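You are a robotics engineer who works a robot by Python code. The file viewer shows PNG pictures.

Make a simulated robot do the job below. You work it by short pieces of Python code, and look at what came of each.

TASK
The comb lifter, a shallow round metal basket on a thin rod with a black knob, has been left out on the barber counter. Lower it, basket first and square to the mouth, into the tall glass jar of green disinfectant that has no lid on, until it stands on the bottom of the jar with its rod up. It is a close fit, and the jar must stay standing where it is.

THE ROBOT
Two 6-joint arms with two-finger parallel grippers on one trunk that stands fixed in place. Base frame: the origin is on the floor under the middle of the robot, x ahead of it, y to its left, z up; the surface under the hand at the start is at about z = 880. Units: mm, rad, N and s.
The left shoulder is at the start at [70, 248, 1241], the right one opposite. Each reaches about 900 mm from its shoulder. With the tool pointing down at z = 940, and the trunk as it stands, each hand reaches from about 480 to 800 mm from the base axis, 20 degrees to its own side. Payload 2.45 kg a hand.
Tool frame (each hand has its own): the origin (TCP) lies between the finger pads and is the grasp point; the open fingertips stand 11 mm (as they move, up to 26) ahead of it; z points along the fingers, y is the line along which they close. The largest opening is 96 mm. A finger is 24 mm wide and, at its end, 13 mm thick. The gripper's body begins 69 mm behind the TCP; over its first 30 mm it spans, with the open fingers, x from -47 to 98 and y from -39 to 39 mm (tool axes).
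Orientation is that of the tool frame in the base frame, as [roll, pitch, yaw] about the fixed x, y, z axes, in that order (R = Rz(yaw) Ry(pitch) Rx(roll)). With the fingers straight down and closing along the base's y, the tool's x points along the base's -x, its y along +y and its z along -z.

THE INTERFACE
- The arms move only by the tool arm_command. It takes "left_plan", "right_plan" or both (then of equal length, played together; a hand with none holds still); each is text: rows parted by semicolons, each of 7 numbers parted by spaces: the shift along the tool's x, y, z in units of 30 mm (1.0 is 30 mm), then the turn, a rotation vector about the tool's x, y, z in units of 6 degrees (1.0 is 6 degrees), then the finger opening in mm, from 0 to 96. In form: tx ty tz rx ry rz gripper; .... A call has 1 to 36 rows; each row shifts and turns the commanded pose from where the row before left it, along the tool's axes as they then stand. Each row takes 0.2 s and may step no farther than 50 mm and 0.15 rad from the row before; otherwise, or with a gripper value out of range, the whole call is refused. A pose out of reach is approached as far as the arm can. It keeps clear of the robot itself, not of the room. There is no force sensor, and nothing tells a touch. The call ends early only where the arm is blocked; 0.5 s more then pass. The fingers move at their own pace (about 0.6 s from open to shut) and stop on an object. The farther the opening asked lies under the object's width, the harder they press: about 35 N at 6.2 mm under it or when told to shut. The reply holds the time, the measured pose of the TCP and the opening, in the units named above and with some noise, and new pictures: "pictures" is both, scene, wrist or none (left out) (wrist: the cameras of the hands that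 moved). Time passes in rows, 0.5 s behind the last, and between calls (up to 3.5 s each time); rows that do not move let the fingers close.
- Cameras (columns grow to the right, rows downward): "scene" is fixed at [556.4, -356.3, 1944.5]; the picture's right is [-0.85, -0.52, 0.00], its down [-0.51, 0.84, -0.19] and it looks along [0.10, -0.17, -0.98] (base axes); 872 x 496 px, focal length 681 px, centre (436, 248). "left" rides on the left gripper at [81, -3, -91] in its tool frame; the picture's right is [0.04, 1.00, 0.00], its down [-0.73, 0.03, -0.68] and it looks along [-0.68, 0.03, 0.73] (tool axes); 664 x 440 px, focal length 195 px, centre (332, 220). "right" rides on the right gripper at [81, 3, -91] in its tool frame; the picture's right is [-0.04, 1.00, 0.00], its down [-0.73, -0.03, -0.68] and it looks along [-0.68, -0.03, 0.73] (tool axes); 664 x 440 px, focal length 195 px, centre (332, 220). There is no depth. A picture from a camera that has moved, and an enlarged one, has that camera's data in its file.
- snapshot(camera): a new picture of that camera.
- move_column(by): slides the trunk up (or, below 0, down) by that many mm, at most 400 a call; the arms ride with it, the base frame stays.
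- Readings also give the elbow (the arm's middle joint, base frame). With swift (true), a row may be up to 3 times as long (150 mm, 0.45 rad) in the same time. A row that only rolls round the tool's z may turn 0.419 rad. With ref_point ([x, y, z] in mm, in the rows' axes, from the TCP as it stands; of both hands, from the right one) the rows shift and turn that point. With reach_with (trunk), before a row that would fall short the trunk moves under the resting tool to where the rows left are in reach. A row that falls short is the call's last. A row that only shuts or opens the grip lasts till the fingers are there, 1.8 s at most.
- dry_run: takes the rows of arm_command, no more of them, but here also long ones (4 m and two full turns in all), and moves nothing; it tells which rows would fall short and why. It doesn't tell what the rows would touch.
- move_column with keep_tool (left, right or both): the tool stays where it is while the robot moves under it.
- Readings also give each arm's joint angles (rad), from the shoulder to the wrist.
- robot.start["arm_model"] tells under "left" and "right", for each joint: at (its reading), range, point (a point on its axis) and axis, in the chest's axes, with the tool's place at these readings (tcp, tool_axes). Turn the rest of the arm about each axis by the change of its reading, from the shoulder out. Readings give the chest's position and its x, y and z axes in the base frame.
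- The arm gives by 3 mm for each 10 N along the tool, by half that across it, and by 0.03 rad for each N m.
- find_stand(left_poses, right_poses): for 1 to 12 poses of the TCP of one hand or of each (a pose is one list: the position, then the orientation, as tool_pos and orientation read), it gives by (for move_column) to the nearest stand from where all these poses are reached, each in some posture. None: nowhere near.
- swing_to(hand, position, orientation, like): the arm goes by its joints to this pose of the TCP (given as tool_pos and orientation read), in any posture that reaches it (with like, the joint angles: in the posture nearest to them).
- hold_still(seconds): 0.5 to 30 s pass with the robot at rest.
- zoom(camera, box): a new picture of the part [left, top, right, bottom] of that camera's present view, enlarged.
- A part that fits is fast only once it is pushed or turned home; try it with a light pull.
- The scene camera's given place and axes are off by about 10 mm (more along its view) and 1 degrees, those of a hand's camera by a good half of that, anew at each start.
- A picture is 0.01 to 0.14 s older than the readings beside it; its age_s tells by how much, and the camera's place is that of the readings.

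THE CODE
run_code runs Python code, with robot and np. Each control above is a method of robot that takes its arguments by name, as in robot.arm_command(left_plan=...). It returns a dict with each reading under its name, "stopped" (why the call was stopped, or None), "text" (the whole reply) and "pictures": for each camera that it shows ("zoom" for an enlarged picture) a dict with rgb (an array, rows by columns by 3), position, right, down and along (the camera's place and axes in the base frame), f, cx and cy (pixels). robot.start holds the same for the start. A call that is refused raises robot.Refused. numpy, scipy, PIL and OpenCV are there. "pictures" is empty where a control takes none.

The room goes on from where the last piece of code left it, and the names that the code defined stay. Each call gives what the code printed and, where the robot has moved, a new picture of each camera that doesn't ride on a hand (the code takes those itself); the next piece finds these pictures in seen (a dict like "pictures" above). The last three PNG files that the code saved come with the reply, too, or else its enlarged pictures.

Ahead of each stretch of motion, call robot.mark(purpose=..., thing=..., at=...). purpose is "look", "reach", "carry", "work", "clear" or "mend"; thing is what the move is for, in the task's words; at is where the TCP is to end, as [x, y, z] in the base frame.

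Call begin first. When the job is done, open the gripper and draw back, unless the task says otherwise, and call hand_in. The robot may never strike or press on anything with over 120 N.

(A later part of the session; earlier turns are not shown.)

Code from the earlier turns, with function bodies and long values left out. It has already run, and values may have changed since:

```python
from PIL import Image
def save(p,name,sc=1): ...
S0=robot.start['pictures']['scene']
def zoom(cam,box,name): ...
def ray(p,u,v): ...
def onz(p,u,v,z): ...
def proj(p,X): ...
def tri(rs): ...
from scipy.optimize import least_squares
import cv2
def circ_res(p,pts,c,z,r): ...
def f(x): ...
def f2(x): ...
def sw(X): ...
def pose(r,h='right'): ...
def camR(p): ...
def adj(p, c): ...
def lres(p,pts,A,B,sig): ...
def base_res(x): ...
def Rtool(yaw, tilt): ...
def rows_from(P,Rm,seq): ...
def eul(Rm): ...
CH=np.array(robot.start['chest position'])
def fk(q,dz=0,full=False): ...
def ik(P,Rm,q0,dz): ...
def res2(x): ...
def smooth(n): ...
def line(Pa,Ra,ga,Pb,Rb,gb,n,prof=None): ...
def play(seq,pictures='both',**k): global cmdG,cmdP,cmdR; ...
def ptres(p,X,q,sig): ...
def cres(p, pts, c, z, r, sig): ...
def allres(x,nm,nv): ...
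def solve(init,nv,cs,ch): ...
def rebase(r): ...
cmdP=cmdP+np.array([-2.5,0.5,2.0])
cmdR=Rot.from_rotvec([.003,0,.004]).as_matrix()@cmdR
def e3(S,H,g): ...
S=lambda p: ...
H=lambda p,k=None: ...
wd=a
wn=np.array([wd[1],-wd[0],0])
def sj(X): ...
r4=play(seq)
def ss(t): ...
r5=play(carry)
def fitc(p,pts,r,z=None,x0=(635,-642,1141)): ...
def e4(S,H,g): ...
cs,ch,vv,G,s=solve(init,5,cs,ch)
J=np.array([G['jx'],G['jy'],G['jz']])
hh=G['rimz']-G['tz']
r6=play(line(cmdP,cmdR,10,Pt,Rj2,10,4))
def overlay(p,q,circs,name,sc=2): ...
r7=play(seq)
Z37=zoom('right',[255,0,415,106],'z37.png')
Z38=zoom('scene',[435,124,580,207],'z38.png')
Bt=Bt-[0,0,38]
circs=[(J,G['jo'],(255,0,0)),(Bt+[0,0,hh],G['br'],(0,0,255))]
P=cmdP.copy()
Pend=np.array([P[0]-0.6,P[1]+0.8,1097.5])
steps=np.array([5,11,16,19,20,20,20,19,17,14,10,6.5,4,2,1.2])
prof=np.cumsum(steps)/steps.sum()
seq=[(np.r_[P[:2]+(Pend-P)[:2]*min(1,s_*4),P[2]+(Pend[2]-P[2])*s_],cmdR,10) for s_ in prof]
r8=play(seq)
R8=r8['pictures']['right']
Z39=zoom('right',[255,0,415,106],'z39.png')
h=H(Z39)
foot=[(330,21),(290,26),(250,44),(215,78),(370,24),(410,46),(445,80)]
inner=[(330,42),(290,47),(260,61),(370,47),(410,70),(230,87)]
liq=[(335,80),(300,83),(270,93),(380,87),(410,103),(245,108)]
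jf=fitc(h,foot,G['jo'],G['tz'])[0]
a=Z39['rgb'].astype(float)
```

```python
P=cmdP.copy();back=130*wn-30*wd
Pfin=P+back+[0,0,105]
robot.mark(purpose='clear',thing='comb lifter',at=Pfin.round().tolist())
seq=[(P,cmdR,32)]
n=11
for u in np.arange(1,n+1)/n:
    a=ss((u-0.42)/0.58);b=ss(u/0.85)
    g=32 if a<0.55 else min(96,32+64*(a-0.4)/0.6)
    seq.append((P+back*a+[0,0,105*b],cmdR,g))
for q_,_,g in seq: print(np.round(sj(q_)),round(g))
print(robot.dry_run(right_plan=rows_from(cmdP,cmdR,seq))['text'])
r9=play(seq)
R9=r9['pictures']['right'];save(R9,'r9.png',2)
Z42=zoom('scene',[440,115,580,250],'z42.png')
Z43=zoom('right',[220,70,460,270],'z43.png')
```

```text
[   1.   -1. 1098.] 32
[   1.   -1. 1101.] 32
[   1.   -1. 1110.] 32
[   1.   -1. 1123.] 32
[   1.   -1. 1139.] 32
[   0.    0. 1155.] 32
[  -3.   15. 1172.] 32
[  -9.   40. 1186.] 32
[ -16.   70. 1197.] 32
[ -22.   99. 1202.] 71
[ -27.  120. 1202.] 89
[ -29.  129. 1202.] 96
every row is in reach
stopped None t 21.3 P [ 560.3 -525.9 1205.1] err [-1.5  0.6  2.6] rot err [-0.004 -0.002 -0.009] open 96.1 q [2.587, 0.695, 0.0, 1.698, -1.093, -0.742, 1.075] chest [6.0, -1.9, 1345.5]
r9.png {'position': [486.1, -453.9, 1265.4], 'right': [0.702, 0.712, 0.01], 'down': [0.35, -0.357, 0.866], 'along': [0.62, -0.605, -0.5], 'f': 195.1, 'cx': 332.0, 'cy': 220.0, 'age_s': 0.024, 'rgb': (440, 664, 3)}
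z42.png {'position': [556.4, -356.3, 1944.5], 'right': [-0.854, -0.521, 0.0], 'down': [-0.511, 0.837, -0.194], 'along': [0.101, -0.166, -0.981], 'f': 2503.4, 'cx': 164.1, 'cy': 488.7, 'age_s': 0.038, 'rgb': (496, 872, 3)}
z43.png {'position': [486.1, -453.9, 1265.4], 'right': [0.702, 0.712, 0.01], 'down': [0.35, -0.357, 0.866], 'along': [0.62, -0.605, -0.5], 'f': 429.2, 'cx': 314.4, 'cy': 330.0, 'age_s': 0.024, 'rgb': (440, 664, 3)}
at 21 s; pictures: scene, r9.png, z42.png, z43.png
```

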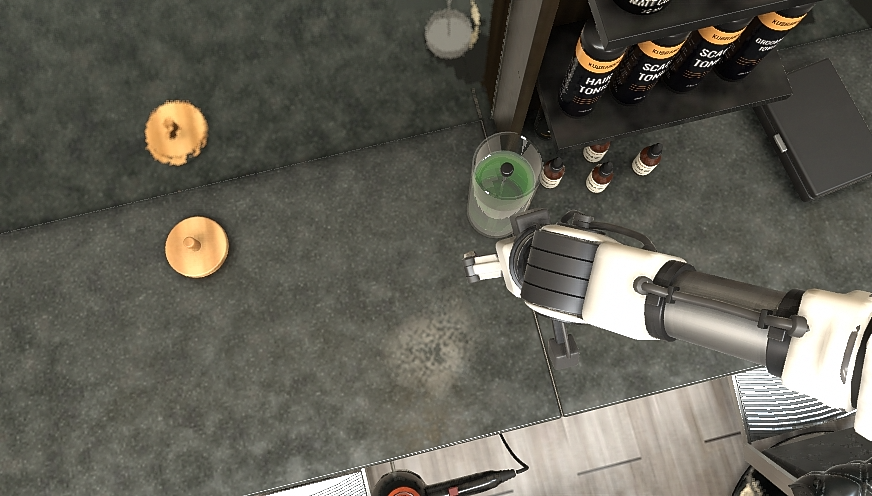

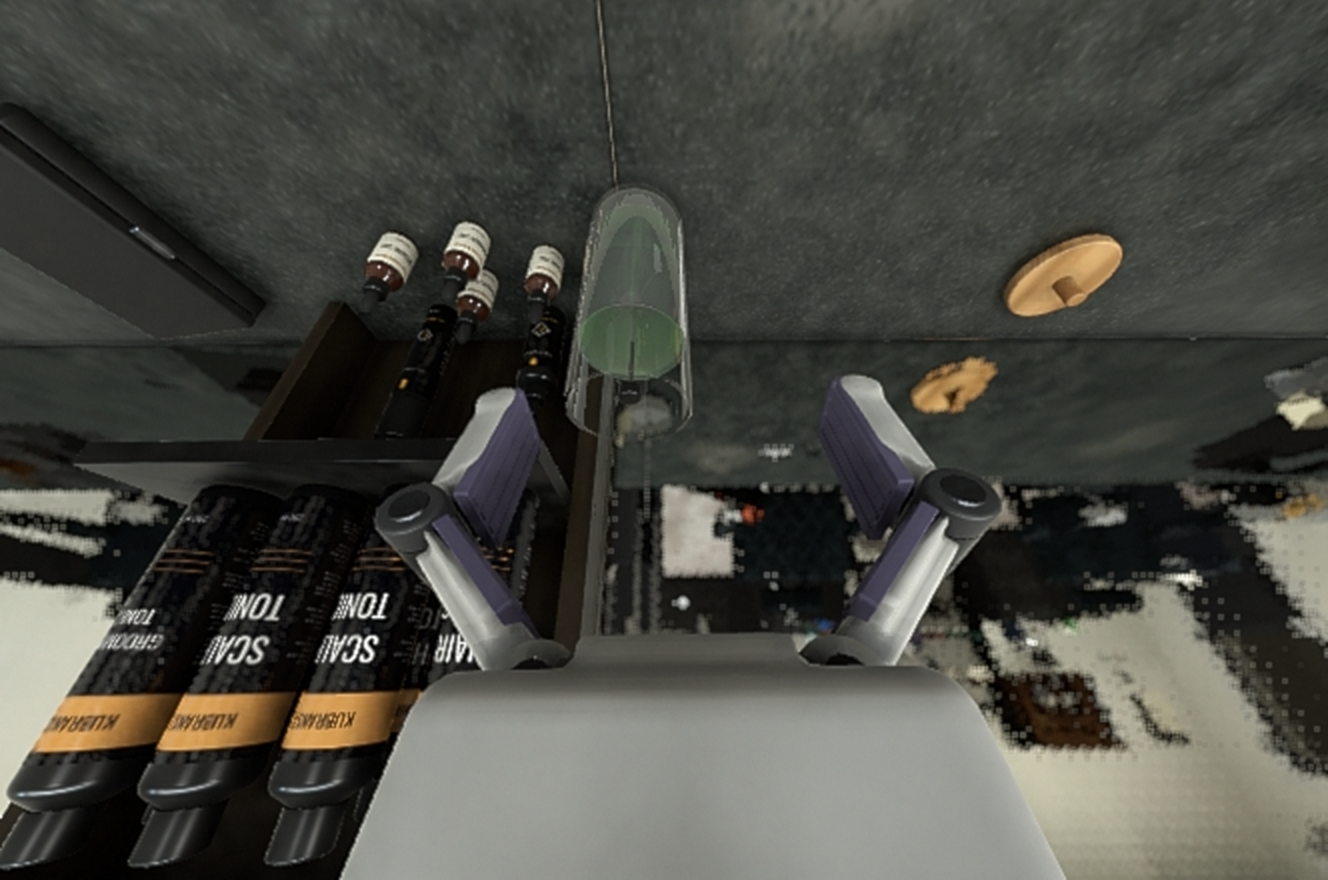

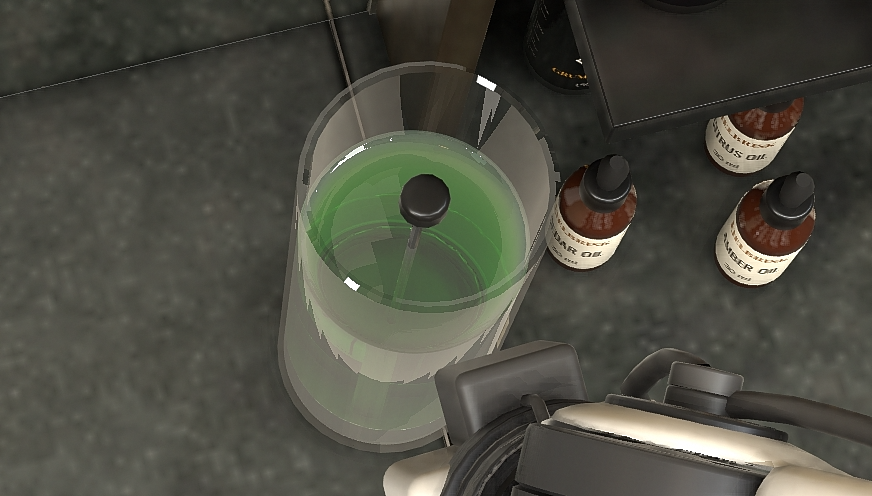

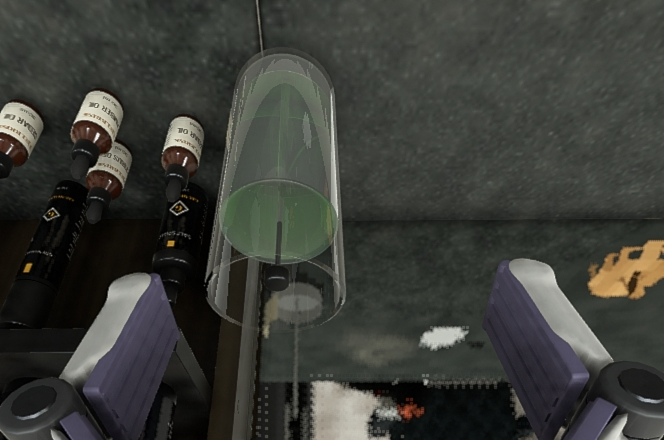

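```python
X,e=tri([ray(S(Z42),425,200),ray(H(Z43),276.5,278)]);print('knob',X,e,'rise over its height on the counter',X[2]-(G['ktop']+G['ksh'])/2,'off axis',X[:2]-J[:2])
Sn=robot.snapshot(camera='scene')['pictures']['scene']
d=np.abs(cv2.GaussianBlur(Sn['rgb'],(5,5),0).astype(int)-cv2.GaussianBlur(S0['rgb'],(5,5),0)).max(2)
Image.fromarray(np.clip(d*4,0,255).astype(np.uint8)).save('diff.png')
```

```text
knob [ 632.558 -638.53  1087.229] [np.float64(0.15927700129908592), np.float64(0.15927700129870753)] rise over its height on the counter 5.906173856922578 off axis [-0.383 -0.469]
at 21 s; pictures: diff.png
```

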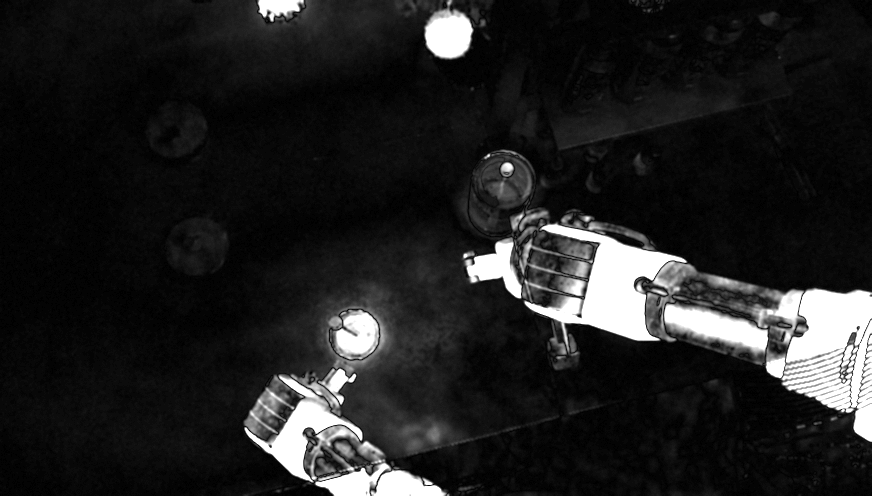

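Request:
hand_in()

```text
Handed in.
```

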